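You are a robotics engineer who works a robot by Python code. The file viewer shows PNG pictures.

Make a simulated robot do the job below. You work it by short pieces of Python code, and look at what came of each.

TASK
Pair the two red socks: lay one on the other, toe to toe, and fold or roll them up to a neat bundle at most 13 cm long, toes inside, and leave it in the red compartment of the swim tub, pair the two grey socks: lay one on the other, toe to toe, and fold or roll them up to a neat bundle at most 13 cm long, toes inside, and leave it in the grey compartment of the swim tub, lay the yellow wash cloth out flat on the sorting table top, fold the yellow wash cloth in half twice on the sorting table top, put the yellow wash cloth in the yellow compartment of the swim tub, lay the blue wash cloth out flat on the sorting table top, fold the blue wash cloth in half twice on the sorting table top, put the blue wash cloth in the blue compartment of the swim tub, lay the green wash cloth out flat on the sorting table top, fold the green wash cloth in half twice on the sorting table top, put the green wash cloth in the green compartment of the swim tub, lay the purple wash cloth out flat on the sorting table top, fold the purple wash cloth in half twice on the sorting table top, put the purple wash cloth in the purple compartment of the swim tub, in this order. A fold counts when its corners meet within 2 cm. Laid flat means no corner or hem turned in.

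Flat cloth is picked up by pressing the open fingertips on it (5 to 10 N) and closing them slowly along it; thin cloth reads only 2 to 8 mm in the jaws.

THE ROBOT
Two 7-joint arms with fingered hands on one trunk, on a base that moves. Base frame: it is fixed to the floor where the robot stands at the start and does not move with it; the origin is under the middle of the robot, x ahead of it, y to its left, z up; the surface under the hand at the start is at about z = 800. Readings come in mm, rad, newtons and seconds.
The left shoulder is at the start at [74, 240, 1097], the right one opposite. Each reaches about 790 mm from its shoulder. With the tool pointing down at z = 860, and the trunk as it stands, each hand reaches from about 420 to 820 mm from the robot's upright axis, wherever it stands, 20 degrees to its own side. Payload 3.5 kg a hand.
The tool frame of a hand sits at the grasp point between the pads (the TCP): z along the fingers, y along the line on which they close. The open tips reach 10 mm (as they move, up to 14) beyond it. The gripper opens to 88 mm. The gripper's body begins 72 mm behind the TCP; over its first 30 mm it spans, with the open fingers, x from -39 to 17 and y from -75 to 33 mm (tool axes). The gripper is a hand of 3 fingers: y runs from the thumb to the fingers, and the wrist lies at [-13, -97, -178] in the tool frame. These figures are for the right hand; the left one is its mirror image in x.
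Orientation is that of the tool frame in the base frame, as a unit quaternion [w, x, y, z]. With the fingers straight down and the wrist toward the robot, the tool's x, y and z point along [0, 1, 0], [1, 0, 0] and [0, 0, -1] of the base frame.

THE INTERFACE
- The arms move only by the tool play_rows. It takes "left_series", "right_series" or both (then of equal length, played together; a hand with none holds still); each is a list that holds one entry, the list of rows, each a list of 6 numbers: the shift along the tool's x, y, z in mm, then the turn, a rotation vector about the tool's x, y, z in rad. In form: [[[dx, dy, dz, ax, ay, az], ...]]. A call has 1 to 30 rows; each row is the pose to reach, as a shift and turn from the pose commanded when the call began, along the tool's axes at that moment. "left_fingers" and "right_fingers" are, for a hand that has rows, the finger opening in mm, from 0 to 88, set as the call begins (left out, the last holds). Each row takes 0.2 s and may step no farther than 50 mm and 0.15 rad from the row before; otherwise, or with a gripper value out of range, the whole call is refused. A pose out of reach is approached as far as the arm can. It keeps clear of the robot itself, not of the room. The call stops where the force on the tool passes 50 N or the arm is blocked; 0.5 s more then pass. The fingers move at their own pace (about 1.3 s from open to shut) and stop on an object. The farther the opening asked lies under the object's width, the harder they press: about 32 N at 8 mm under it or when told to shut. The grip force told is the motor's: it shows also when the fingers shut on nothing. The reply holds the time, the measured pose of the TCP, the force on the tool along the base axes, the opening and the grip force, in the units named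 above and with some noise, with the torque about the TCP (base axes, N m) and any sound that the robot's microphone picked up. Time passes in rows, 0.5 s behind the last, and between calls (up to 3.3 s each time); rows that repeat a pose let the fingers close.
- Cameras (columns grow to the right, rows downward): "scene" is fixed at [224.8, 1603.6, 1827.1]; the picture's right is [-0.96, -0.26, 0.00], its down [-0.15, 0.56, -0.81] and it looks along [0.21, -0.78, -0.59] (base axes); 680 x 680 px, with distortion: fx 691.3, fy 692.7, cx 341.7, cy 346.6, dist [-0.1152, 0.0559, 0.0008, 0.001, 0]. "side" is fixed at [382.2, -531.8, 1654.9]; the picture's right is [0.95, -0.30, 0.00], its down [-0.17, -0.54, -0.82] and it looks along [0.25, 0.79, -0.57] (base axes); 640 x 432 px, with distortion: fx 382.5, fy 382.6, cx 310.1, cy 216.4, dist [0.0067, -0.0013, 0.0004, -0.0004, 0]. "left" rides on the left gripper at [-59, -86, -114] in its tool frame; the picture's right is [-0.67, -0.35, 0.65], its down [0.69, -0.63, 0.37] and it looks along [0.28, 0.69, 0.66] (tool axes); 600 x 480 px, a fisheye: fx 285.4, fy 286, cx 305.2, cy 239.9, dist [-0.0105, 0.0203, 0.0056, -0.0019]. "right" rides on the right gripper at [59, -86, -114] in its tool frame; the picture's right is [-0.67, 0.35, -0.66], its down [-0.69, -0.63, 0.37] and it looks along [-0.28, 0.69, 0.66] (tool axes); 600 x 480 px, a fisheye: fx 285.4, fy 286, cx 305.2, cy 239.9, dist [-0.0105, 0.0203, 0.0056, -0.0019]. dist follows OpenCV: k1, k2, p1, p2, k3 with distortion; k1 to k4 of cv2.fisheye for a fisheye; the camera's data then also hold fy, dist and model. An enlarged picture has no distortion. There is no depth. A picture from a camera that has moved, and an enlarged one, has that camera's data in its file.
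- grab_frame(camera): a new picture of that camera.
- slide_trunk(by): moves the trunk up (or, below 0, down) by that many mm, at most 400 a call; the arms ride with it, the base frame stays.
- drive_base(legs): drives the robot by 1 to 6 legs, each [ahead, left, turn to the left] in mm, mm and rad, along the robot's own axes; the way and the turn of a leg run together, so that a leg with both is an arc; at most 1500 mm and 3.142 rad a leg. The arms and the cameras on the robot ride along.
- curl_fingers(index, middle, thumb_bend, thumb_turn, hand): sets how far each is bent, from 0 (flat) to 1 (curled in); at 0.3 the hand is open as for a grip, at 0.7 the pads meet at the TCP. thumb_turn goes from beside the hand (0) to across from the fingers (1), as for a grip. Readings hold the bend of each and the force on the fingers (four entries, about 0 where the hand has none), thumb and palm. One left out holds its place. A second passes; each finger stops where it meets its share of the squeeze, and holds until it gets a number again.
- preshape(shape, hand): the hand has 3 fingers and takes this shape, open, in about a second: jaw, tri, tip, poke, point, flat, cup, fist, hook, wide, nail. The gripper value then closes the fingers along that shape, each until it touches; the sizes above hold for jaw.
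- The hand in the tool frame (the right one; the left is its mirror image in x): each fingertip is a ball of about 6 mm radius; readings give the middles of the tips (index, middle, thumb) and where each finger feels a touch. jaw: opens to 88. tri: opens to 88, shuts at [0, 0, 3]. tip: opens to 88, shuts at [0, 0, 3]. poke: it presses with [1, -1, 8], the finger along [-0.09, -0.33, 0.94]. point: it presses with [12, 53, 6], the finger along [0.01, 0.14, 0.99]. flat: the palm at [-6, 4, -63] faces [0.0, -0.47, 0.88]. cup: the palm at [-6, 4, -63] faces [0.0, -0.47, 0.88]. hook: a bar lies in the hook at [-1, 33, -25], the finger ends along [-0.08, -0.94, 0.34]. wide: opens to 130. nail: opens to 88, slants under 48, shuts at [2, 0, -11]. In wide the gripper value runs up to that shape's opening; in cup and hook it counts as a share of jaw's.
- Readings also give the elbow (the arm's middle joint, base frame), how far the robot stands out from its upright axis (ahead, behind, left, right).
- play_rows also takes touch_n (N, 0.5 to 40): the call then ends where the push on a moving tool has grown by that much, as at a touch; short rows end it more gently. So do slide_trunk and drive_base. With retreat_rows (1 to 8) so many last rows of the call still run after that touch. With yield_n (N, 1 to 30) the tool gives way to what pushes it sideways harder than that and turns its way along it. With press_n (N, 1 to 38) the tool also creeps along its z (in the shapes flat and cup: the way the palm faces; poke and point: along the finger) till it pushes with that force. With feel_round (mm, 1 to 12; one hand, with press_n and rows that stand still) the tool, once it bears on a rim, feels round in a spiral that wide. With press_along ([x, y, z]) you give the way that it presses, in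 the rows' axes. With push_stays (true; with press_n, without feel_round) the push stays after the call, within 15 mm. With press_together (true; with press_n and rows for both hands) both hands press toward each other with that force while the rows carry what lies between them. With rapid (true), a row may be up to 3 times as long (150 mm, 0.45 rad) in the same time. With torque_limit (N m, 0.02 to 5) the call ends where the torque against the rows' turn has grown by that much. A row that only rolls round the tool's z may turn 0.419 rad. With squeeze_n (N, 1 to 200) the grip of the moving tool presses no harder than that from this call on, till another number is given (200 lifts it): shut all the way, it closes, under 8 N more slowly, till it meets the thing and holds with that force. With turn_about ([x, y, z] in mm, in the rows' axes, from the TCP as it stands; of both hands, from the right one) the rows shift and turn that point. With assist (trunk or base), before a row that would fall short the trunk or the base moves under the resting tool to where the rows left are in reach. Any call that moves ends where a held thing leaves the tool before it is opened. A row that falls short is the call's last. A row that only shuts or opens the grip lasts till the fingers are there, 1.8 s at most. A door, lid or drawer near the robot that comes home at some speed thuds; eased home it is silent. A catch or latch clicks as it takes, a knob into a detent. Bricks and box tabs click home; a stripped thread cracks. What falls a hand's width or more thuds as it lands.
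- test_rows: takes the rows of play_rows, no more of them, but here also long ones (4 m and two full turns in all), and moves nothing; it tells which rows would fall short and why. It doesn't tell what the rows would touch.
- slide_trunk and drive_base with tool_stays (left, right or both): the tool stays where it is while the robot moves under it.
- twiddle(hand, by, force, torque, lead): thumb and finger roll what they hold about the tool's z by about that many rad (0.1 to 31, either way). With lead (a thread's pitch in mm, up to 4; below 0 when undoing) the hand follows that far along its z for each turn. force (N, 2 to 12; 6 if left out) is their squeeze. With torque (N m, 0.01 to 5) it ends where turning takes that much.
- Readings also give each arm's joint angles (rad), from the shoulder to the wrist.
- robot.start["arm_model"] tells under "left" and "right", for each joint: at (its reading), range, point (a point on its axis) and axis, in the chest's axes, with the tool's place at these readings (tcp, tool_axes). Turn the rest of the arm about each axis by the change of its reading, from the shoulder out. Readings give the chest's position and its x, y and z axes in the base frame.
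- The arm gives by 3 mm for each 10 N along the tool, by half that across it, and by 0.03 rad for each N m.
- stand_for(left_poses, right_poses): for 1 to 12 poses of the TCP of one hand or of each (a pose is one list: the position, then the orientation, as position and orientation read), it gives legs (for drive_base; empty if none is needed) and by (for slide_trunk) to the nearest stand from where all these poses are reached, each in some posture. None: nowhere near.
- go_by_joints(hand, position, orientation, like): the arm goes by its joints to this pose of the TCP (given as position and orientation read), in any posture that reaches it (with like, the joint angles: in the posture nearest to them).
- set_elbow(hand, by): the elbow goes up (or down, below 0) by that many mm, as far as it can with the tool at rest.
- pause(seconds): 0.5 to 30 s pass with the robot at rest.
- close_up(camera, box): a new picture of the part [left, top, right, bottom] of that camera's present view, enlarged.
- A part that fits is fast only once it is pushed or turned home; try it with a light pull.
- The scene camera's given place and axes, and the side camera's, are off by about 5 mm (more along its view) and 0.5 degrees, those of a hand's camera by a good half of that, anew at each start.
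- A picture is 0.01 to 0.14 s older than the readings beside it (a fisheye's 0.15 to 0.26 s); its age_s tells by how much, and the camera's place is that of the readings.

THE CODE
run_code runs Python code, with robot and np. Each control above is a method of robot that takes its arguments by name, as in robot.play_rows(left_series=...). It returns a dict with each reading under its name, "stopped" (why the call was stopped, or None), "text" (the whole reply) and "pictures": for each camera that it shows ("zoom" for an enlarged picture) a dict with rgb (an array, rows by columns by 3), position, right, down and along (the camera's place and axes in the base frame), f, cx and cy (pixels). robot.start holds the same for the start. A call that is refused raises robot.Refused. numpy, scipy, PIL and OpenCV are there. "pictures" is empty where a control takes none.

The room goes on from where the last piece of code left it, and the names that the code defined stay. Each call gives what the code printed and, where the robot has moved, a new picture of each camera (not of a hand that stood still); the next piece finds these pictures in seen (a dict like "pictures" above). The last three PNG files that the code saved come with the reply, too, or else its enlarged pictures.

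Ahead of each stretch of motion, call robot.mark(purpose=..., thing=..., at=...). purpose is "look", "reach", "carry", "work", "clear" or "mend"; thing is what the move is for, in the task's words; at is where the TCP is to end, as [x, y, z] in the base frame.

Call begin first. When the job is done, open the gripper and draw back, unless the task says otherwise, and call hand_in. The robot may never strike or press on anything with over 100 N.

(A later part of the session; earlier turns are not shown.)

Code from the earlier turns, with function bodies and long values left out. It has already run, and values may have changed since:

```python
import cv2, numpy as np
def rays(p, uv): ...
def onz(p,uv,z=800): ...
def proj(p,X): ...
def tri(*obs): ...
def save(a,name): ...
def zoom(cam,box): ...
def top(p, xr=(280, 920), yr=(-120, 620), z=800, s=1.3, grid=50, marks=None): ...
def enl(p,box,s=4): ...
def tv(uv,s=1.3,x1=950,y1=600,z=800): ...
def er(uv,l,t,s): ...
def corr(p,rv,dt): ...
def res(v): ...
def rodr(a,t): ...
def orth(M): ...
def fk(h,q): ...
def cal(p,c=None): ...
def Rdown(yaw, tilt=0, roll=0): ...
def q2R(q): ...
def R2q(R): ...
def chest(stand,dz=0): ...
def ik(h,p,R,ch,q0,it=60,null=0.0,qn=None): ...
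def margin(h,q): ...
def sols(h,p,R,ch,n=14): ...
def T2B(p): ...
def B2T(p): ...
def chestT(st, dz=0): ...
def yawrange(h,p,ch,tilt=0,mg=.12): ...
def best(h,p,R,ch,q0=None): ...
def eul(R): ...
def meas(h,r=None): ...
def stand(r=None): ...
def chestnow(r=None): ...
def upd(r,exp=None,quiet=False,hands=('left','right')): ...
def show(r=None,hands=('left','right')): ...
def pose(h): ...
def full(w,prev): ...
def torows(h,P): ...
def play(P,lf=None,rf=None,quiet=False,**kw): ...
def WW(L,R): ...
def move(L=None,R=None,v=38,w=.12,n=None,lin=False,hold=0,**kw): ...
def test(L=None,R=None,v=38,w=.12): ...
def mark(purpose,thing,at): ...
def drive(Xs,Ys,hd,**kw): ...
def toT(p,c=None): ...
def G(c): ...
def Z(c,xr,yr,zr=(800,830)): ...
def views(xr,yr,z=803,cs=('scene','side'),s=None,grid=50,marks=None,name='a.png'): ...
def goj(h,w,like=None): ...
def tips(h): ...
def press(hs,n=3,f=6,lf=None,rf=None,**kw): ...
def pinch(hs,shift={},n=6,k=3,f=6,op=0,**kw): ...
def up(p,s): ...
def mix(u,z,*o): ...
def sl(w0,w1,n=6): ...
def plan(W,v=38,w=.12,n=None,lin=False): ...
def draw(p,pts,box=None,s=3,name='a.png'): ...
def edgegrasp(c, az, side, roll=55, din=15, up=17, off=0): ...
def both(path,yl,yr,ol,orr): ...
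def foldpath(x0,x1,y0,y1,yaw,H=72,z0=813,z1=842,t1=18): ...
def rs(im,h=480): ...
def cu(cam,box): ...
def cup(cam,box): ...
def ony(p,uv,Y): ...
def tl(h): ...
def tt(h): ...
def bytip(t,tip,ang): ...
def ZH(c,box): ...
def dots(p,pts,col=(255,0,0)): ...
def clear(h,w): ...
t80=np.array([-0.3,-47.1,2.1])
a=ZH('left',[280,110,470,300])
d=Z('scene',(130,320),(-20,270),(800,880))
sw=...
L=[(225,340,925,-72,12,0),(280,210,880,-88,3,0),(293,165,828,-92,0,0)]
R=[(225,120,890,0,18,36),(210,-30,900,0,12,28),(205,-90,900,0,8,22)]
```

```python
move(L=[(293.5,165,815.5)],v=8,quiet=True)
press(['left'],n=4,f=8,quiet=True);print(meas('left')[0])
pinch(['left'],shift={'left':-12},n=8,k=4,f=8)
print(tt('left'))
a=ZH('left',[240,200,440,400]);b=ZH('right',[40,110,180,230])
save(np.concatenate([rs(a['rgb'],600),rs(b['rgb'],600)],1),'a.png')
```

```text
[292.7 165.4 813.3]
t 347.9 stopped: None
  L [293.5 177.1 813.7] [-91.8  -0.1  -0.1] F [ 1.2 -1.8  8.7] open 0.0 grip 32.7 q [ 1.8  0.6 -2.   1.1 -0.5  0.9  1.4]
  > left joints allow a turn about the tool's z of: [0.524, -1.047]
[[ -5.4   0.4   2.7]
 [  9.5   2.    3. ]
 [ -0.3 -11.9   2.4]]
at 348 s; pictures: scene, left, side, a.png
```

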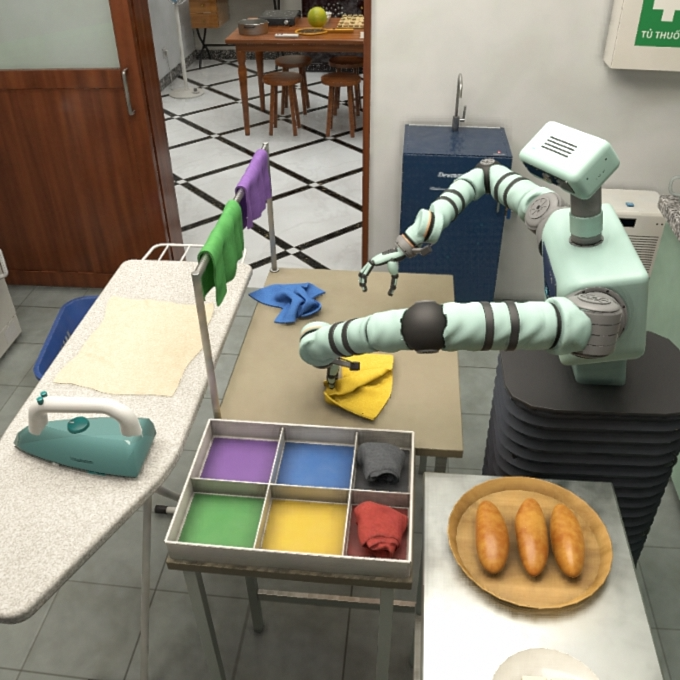

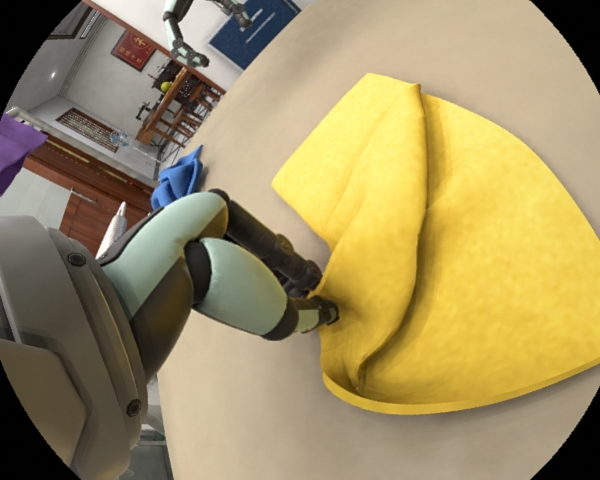

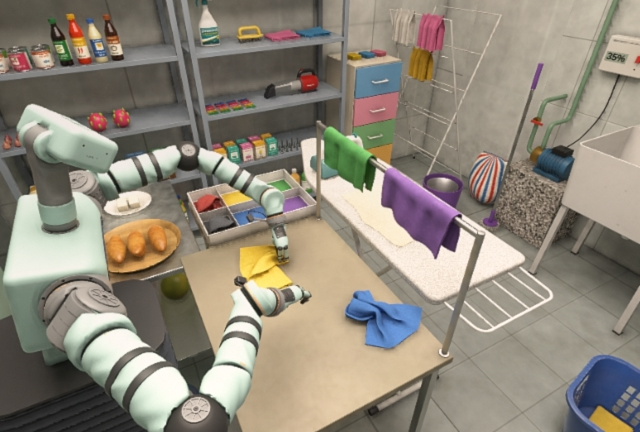

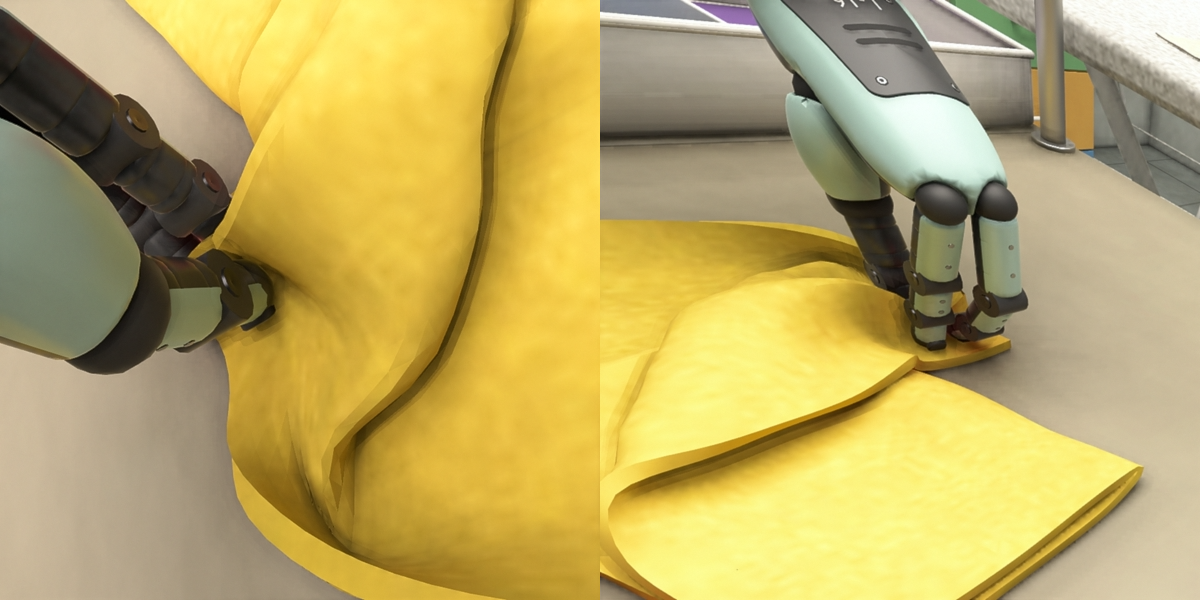

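```python
ps=views((120,360),(0,330),z=806,cs=('scene','side','left','right'))
```

```text
scale 2.303030303030303
at 348 s; pictures: a.png
```

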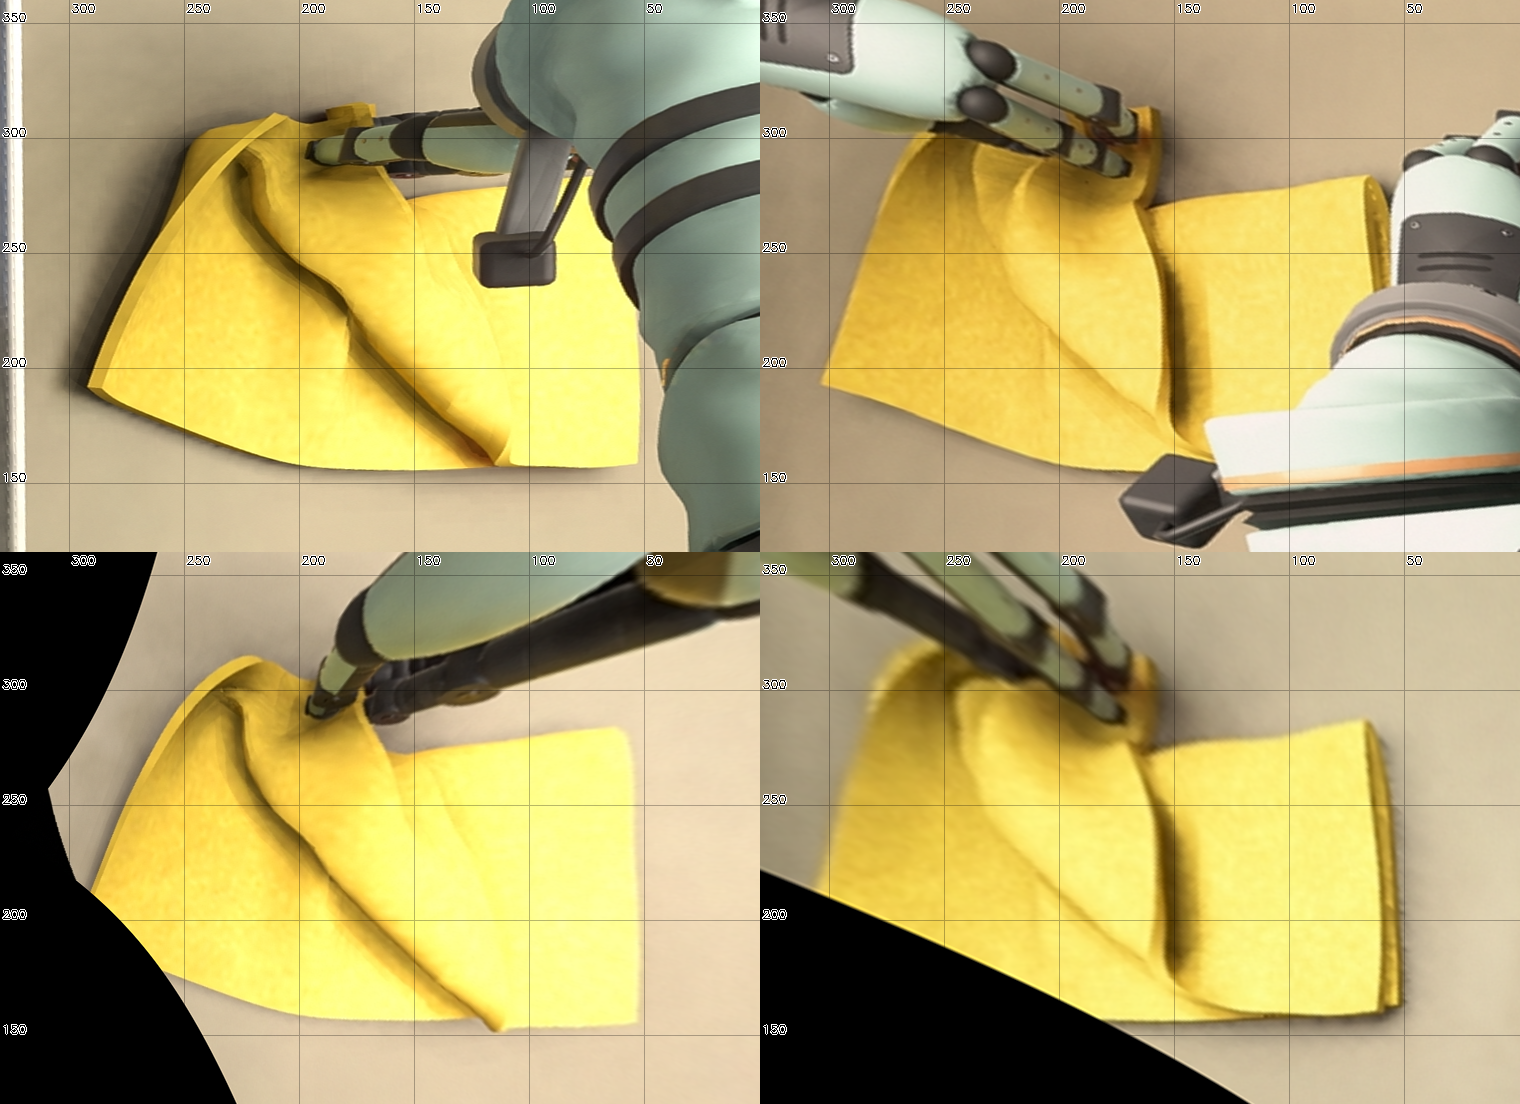

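```python
mark('mend','yellow wash cloth',(236,266,835))
move(L=[(292,180,832,-90,1,0),(282,203,860,-72,6,0),(262,236,868,-45,12,0),(246,256,858,-25,16,0)],v=16,w=.1)
print(tt('left'))
ps=views((120,360),(0,330),z=806,cs=('scene','side','left','right'))
```

```text
t 351.7 stopped: None
  L [245.2 254.6 856. ] [-25.   16.    0.1] F [-0.2 -0.1  0.3] open 0.0 grip 31.6 q [ 2.   1.1 -2.2  2.1  0.3 -0.8  2.2]
  > left joints allow a turn about the tool's z of: [5.411, -1.047]
[[-5.7 -0.2  2.2]
 [ 9.8  0.8  4. ]
 [ 3.4 -9.6  2.1]]
scale 2.303030303030303
at 352 s; pictures: scene, left, side, a.png
```

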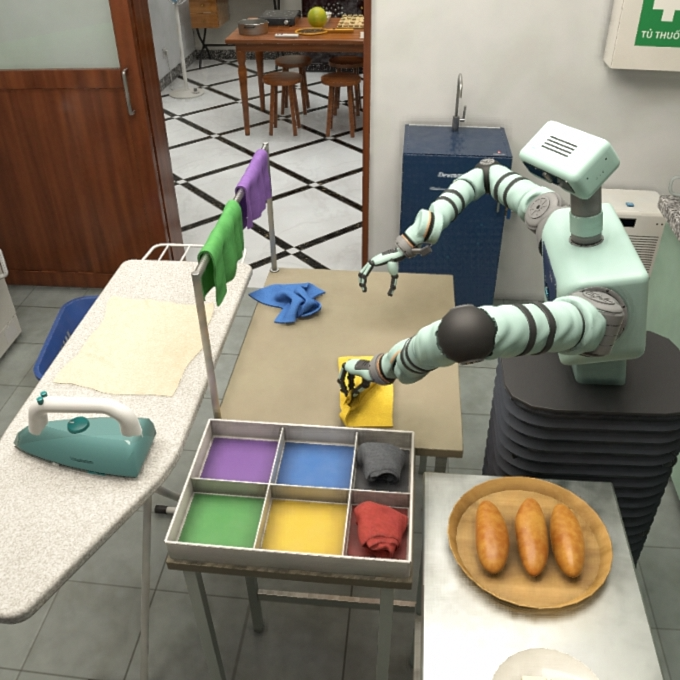

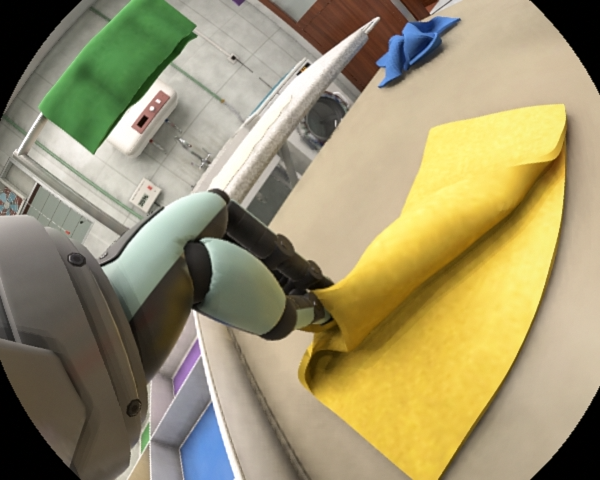

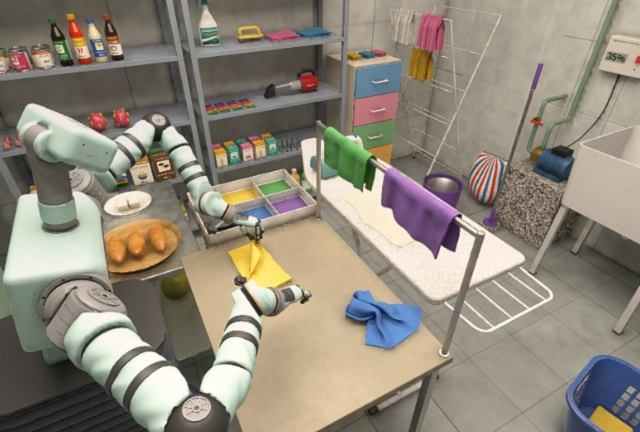

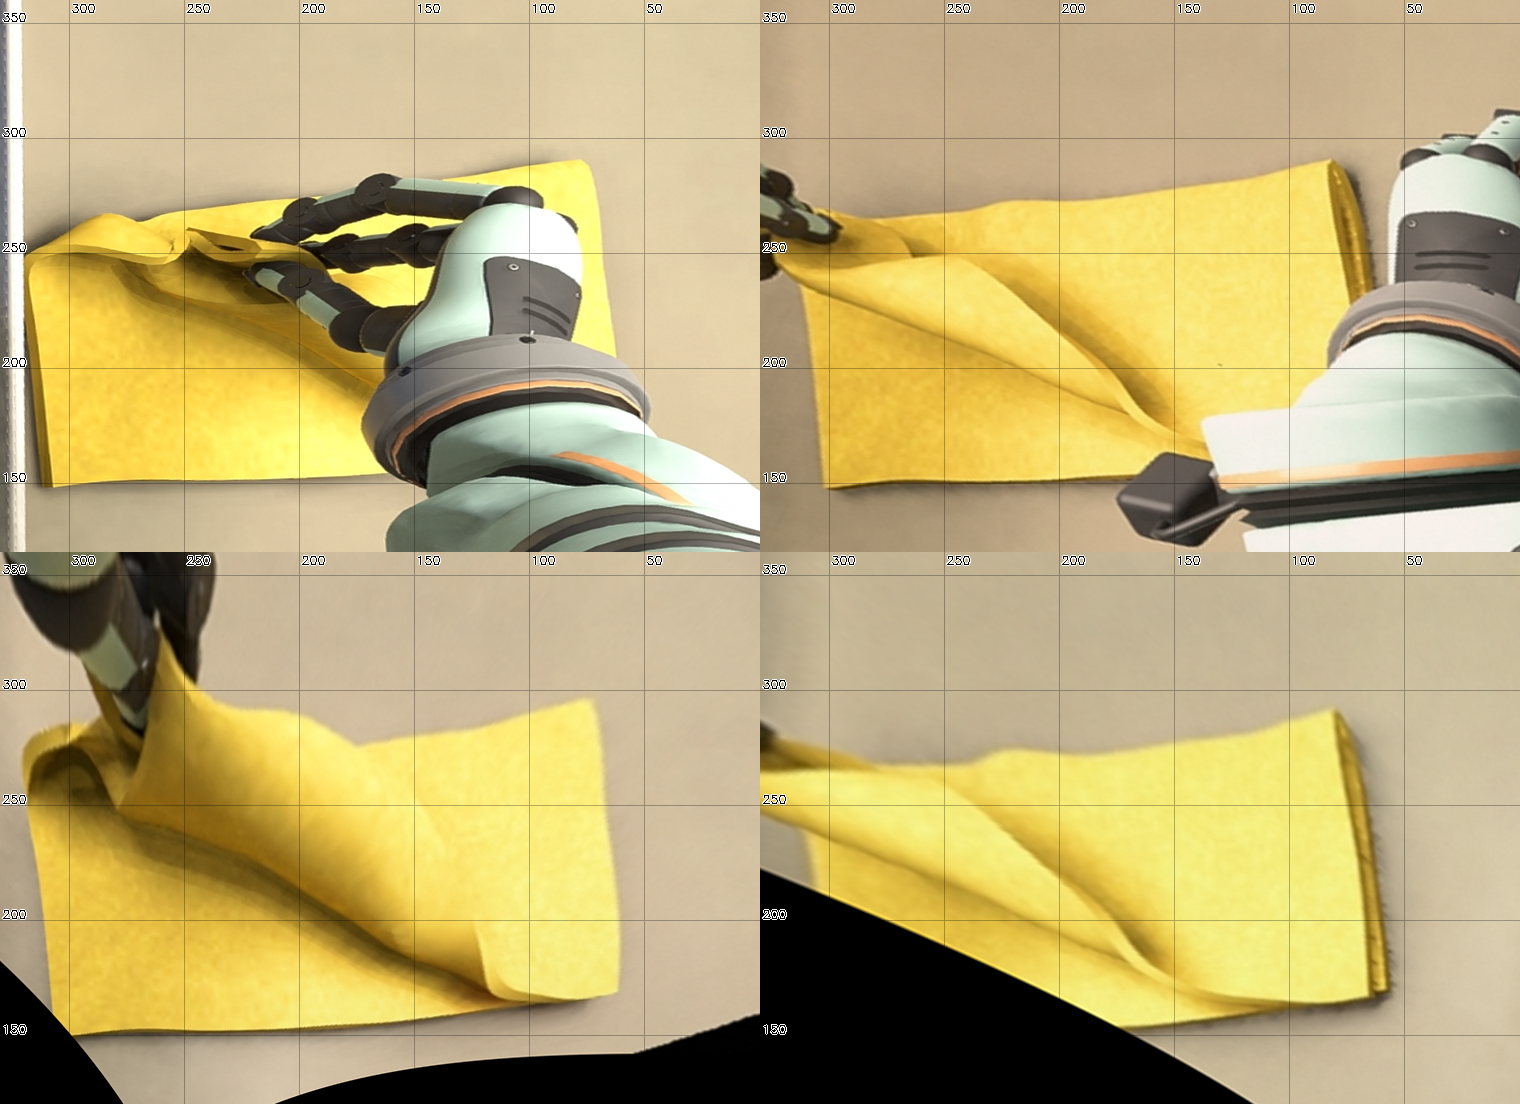

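```python
move(L=[(230,280,848,-14,18,0),(217,293,830,-6,18,0)],v=14,w=.1)
ps=views((120,330),(20,350),z=808,cs=('scene','side','left','right'))
a=Z('scene',(130,290),(200,330),(800,850));b=ZH('right',[0,90,200,290])
save(np.concatenate([rs(a['rgb'],600),rs(b['rgb'],600)],1),'b.png')
```

```text
t 353.9 stopped: None
  L [215.3 295.8 830.5] [-6.2 17.8  0. ] F [-0.8  0.4  2.5] open 0.0 grip 31.9 q [ 1.8  1.1 -2.1  2.2  0.5 -1.3  2.5]
  > left joints allow a turn about the tool's z of: [5.585, -0.698]
scale 2.303030303030303
at 354 s; pictures: scene, left, side, a.png, b.png
```

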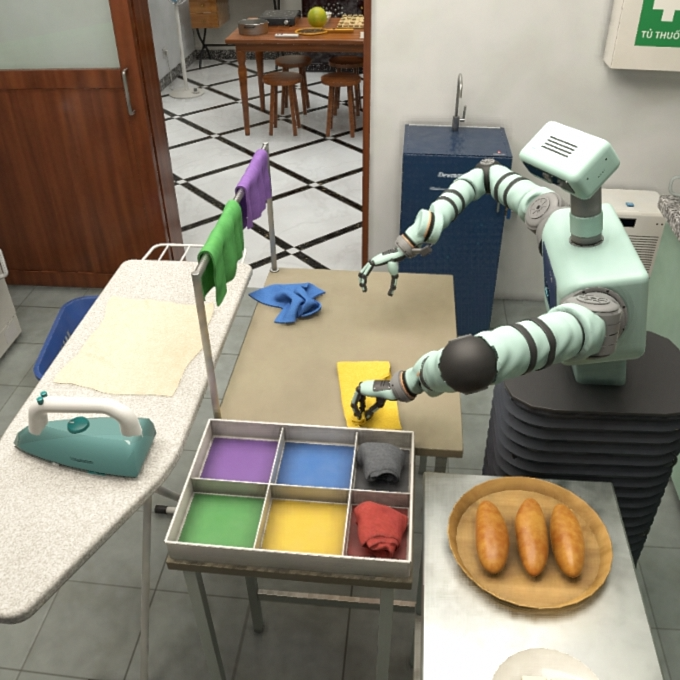

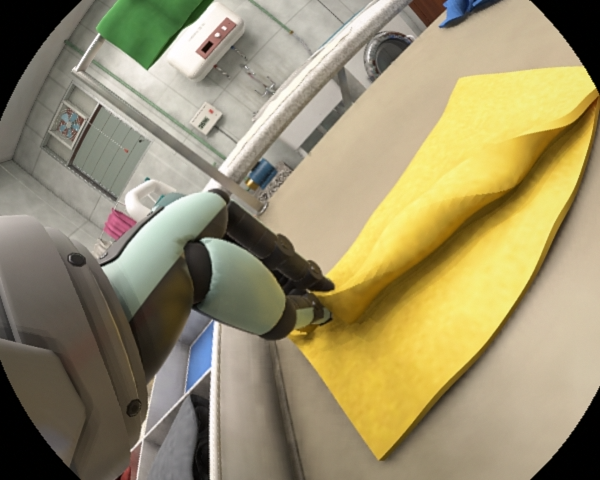

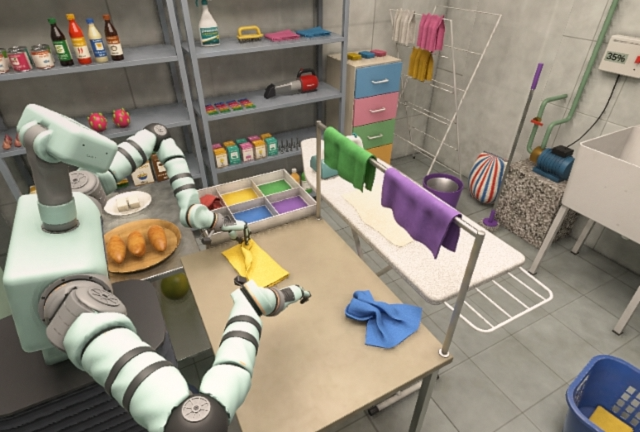

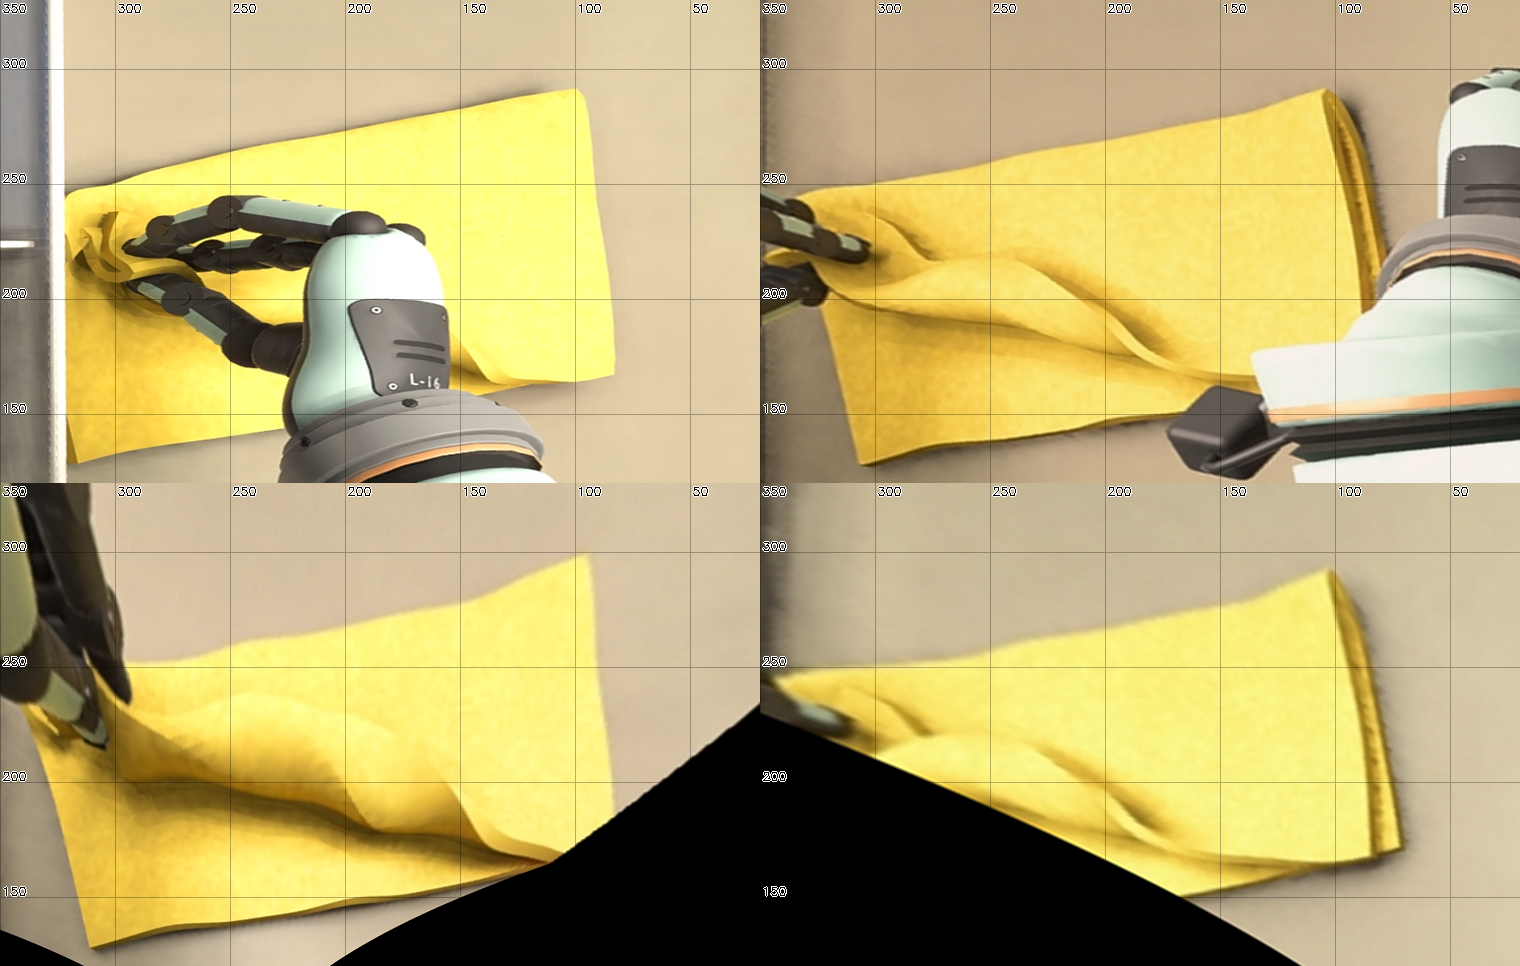

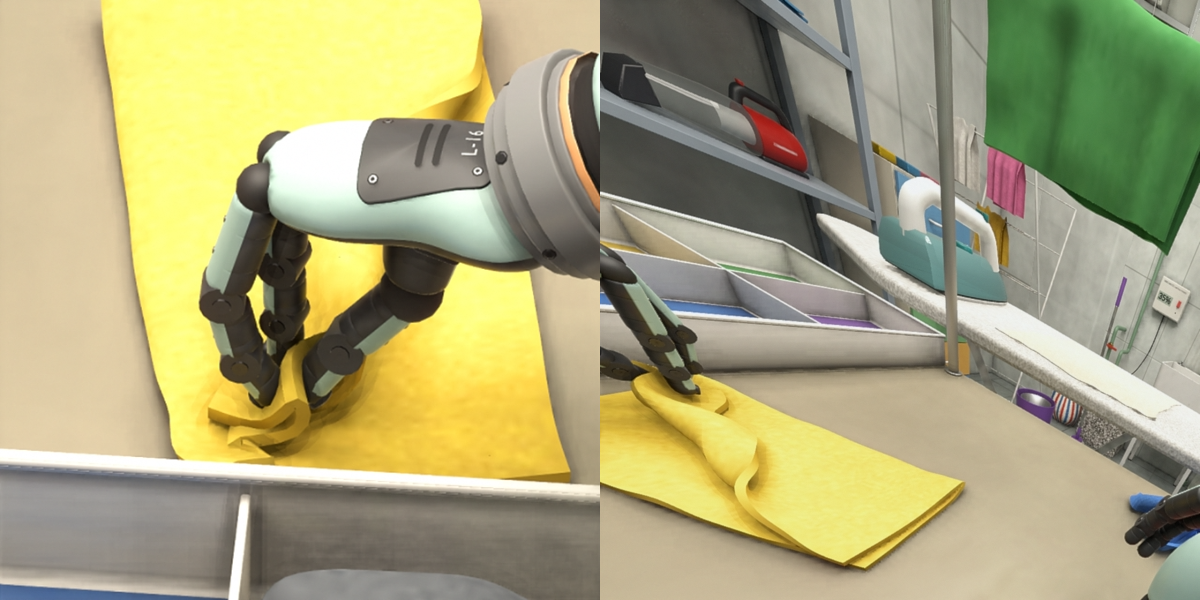

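```python
move(L=[(212,293,848,-2,18,0),(196,290,850,4,18,0),(188,289,843,8,18,0)],v=10,w=.08)
ps=views((100,330),(20,350),z=808,cs=('scene','side','left','right'))
a=Z('scene',(110,280),(200,330),(800,850));b=ZH('right',[0,90,200,290])
save(np.concatenate([rs(a['rgb'],600),rs(b['rgb'],600)],1),'b.png')
```

```text
t 355.9 stopped: None
  L [190.5 286.6 843.3] [ 7.9 17.8  0.1] F [0.9 0.9 0.2] open 0.0 grip 31.4 q [ 1.7  1.  -2.   2.3  0.8 -1.8  2.7]
  > left joints allow a turn about the tool's z of: [5.934, -0.349]
scale 2.303030303030303
at 356 s; pictures: scene, left, side, a.png, b.png
```

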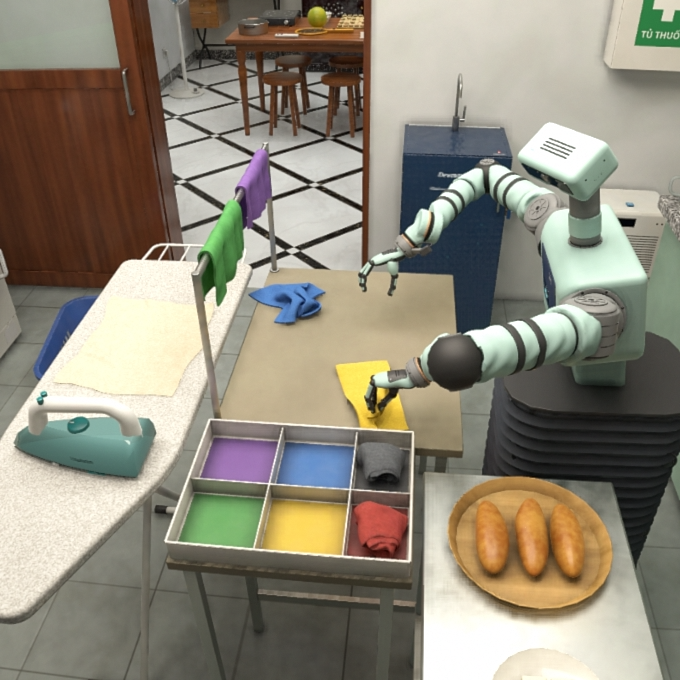

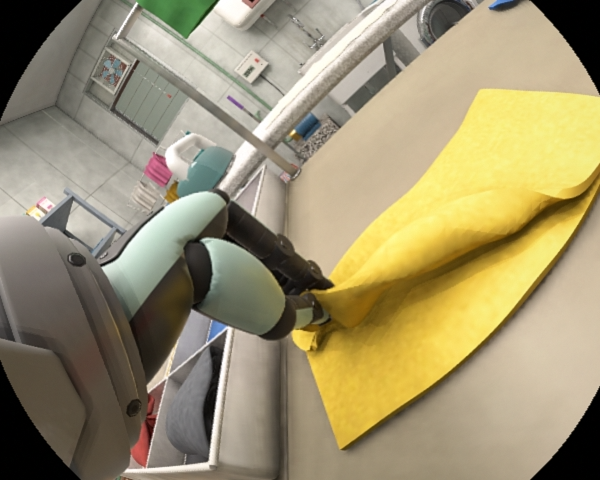

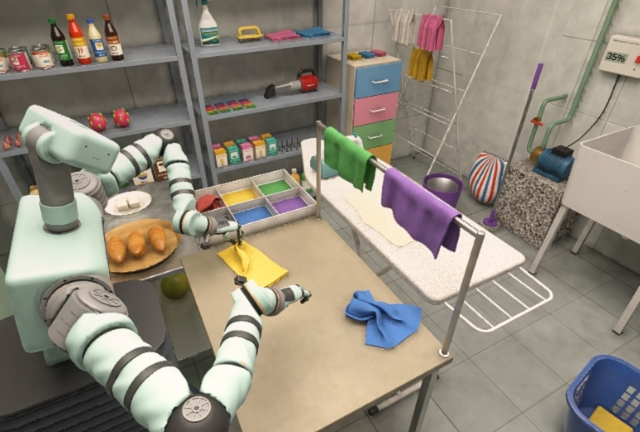

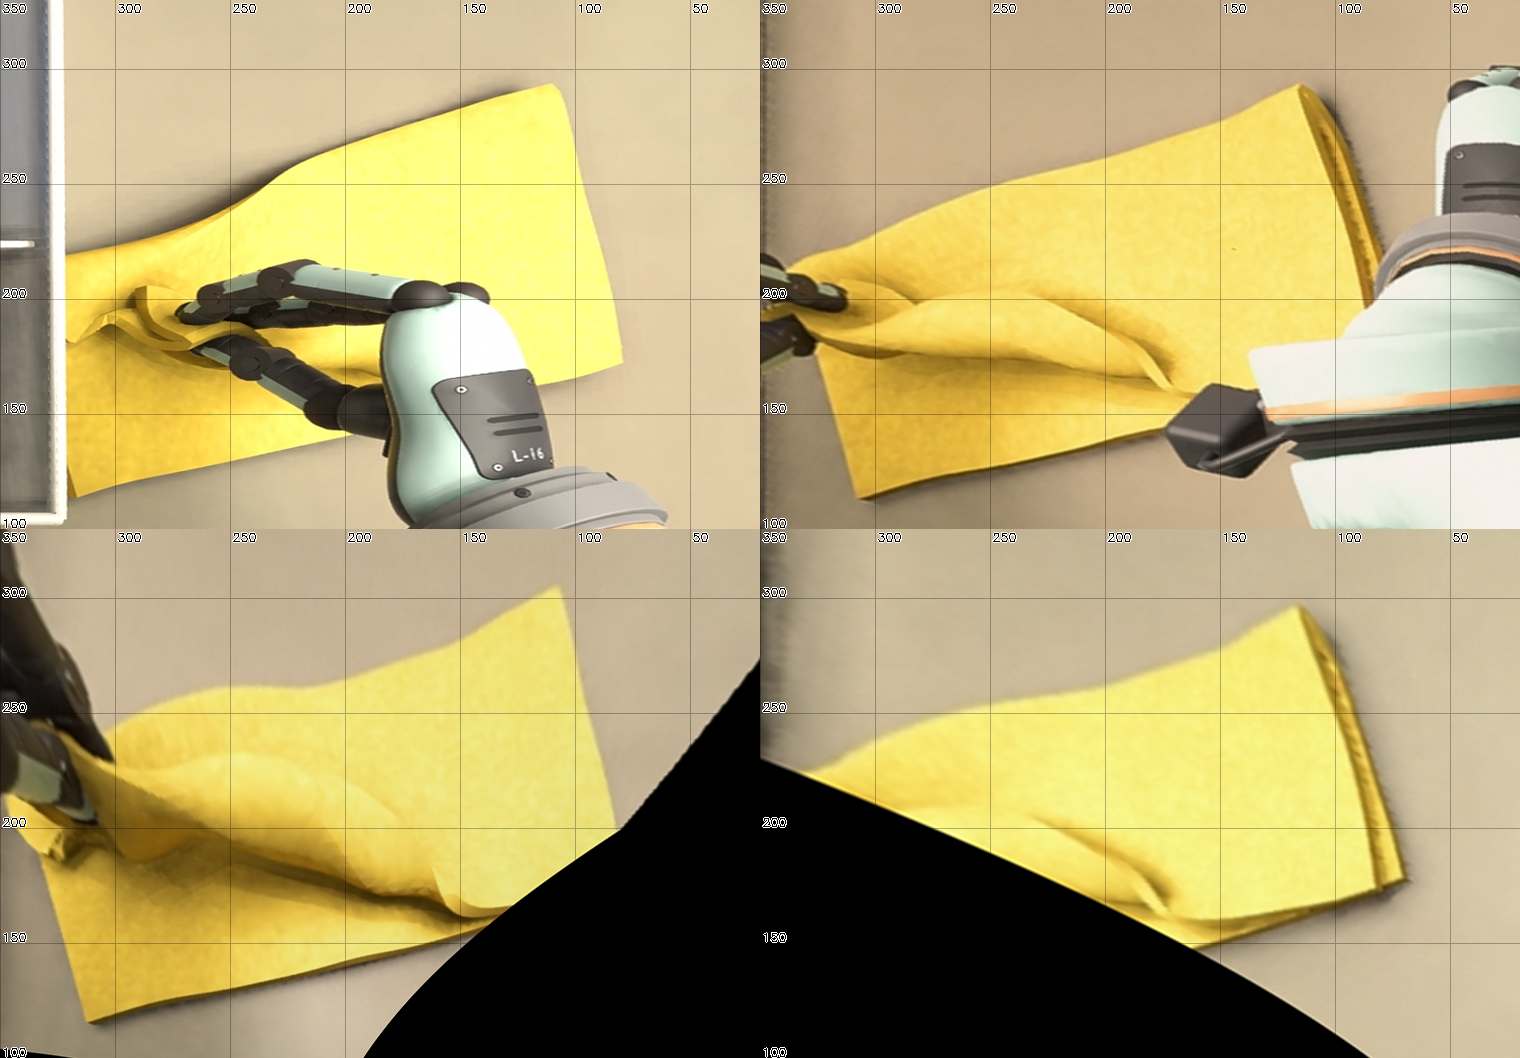

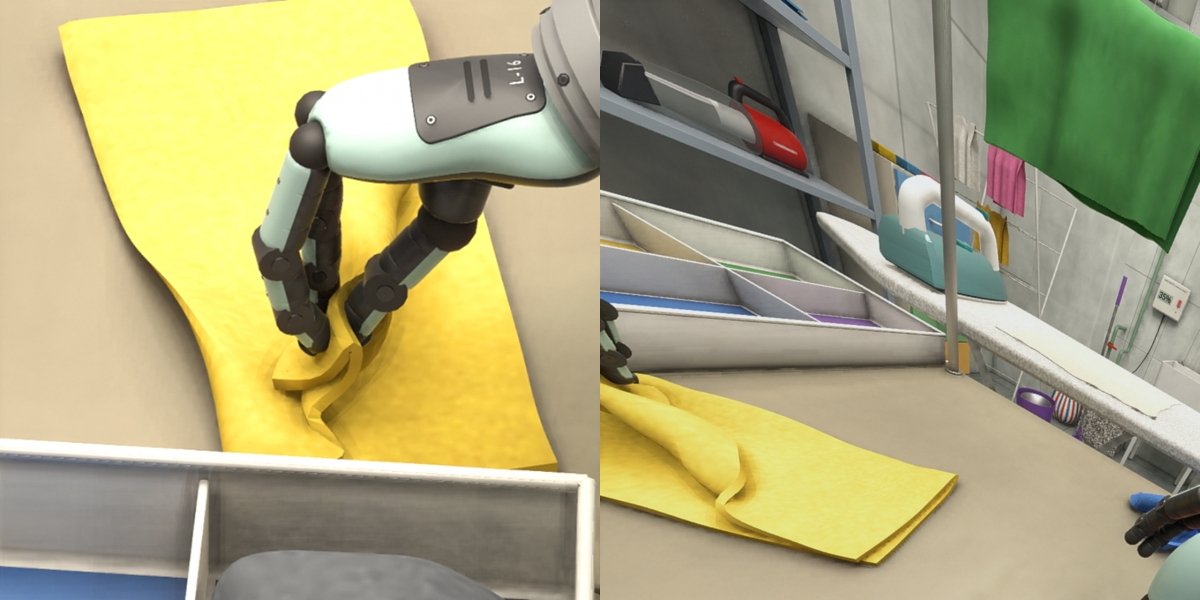

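```python
mark('clear','yellow wash cloth',(200,300,920))
P=plan(WW([(191,289,845,6,16,0),(195,291,858,2,14,0),(200,300,920,-15,12,0)],None),14,.1)
play(P,lf=60)
ps=views((100,330),(20,350),z=808,cs=('scene','side','left','right'))
a=Z('scene',(110,280),(150,340),(800,850));b=ZH('left',[250,200,530,480])
save(np.concatenate([rs(a['rgb'],600),rs(b['rgb'],600)],1),'b.png')
```

```text
t 357.8 stopped: None
  L [199.9 299.8 919.7] [-15.   11.8   0.3] F [ 0.2  0.3 -0.4] open 58.0 grip 0.1 q [ 2.   1.4 -2.   2.3  0.8 -1.   1.9]
  > left joints allow a turn about the tool's z of: [0.698, -0.873]
scale 2.303030303030303
at 358 s; pictures: scene, left, side, a.png, b.png
```

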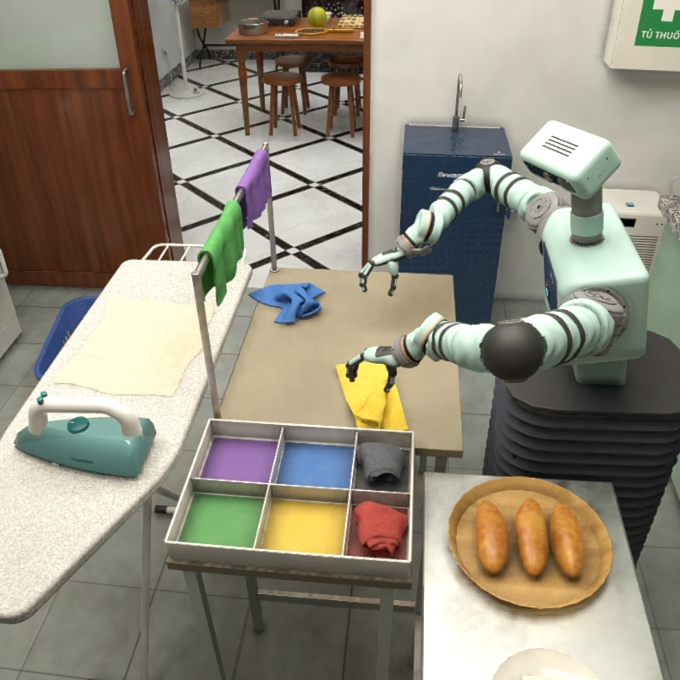

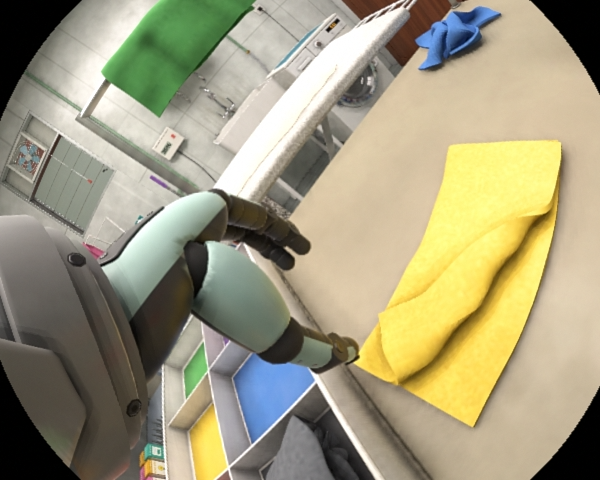

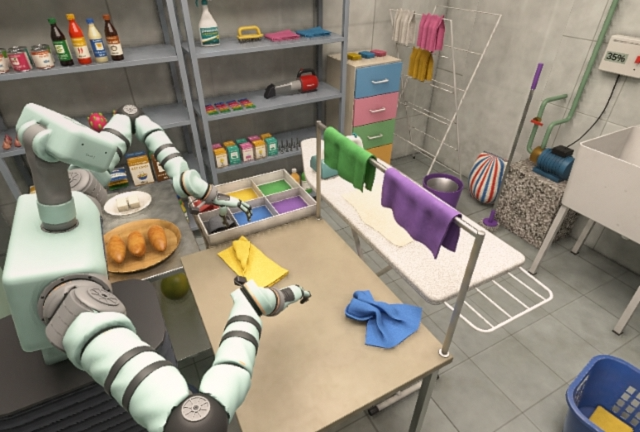

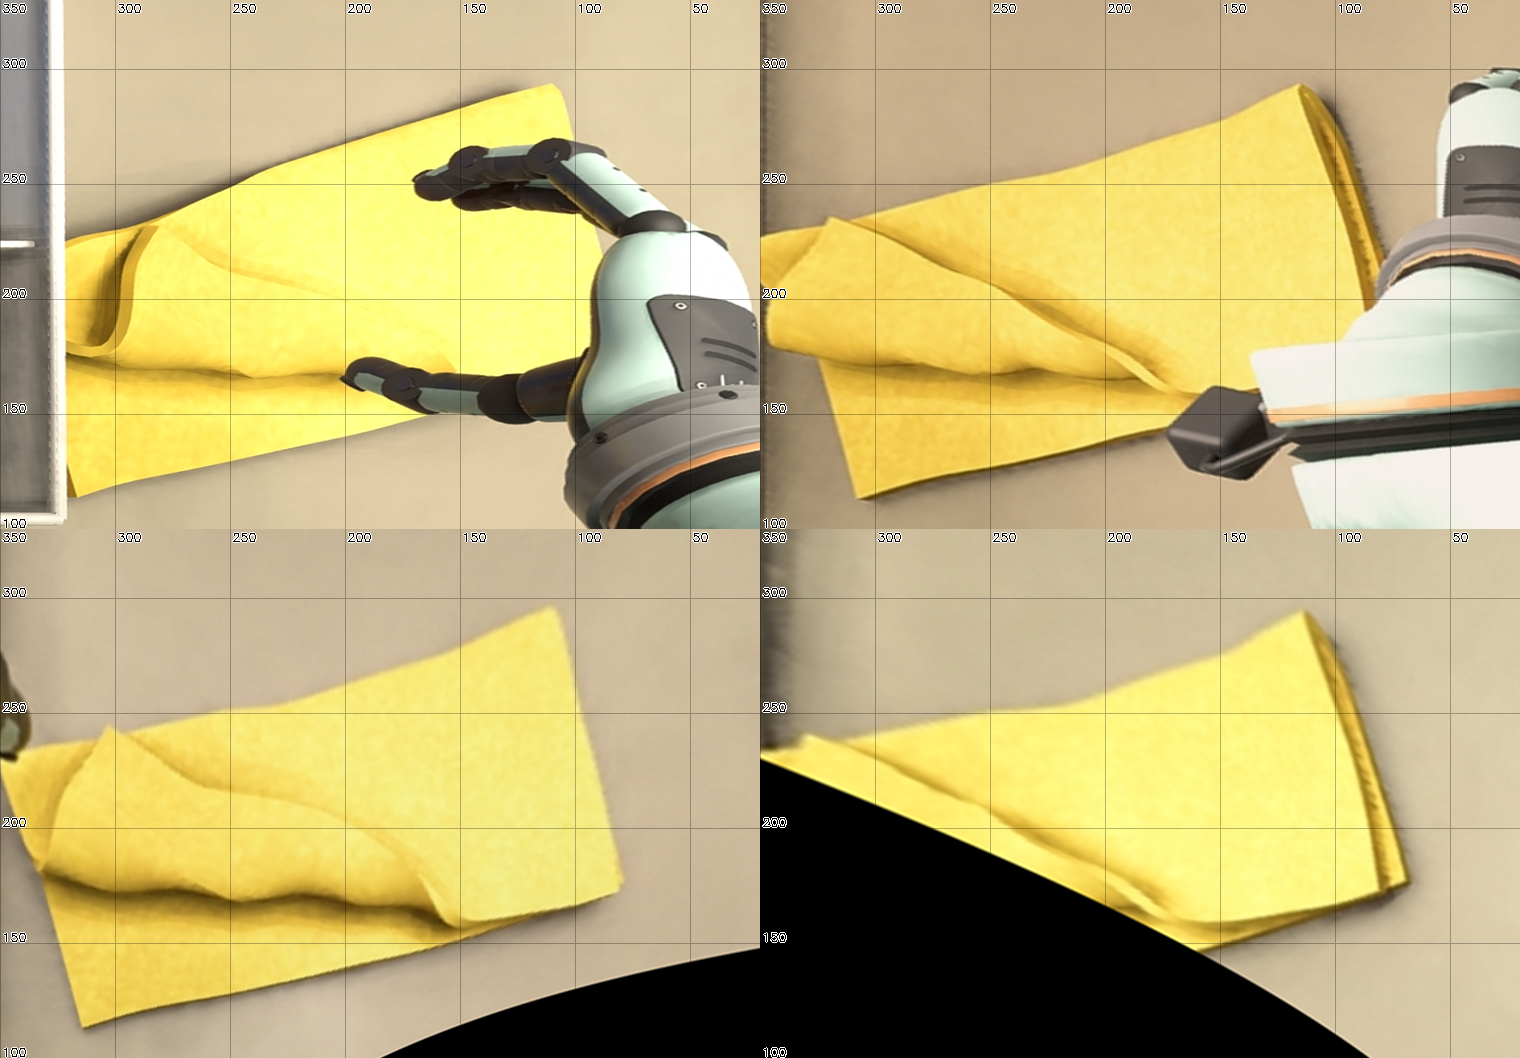

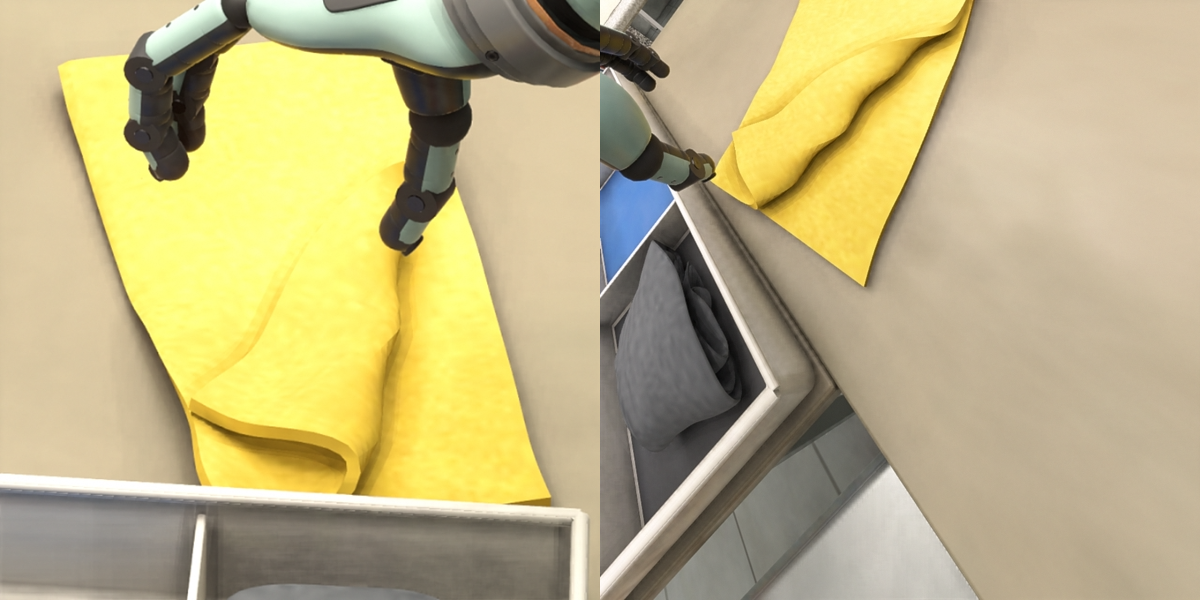

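```python
a=Z('scene',(150,250),(270,345),(800,850));b=ZH('left',[340,290,440,400]);c=Z('side',(150,250),(270,345),(800,850))
save(np.concatenate([rs(a['rgb'],680),b['rgb'][:0] if 0 else rs(b['rgb'],680)],1),'a.png');save(rs(c['rgb'],870),'b.png');print(a['rgb'].shape,b['rgb'].shape)
```

```text
(680, 680, 3) (600, 600, 3)
at 358 s; pictures: a.png, b.png
```

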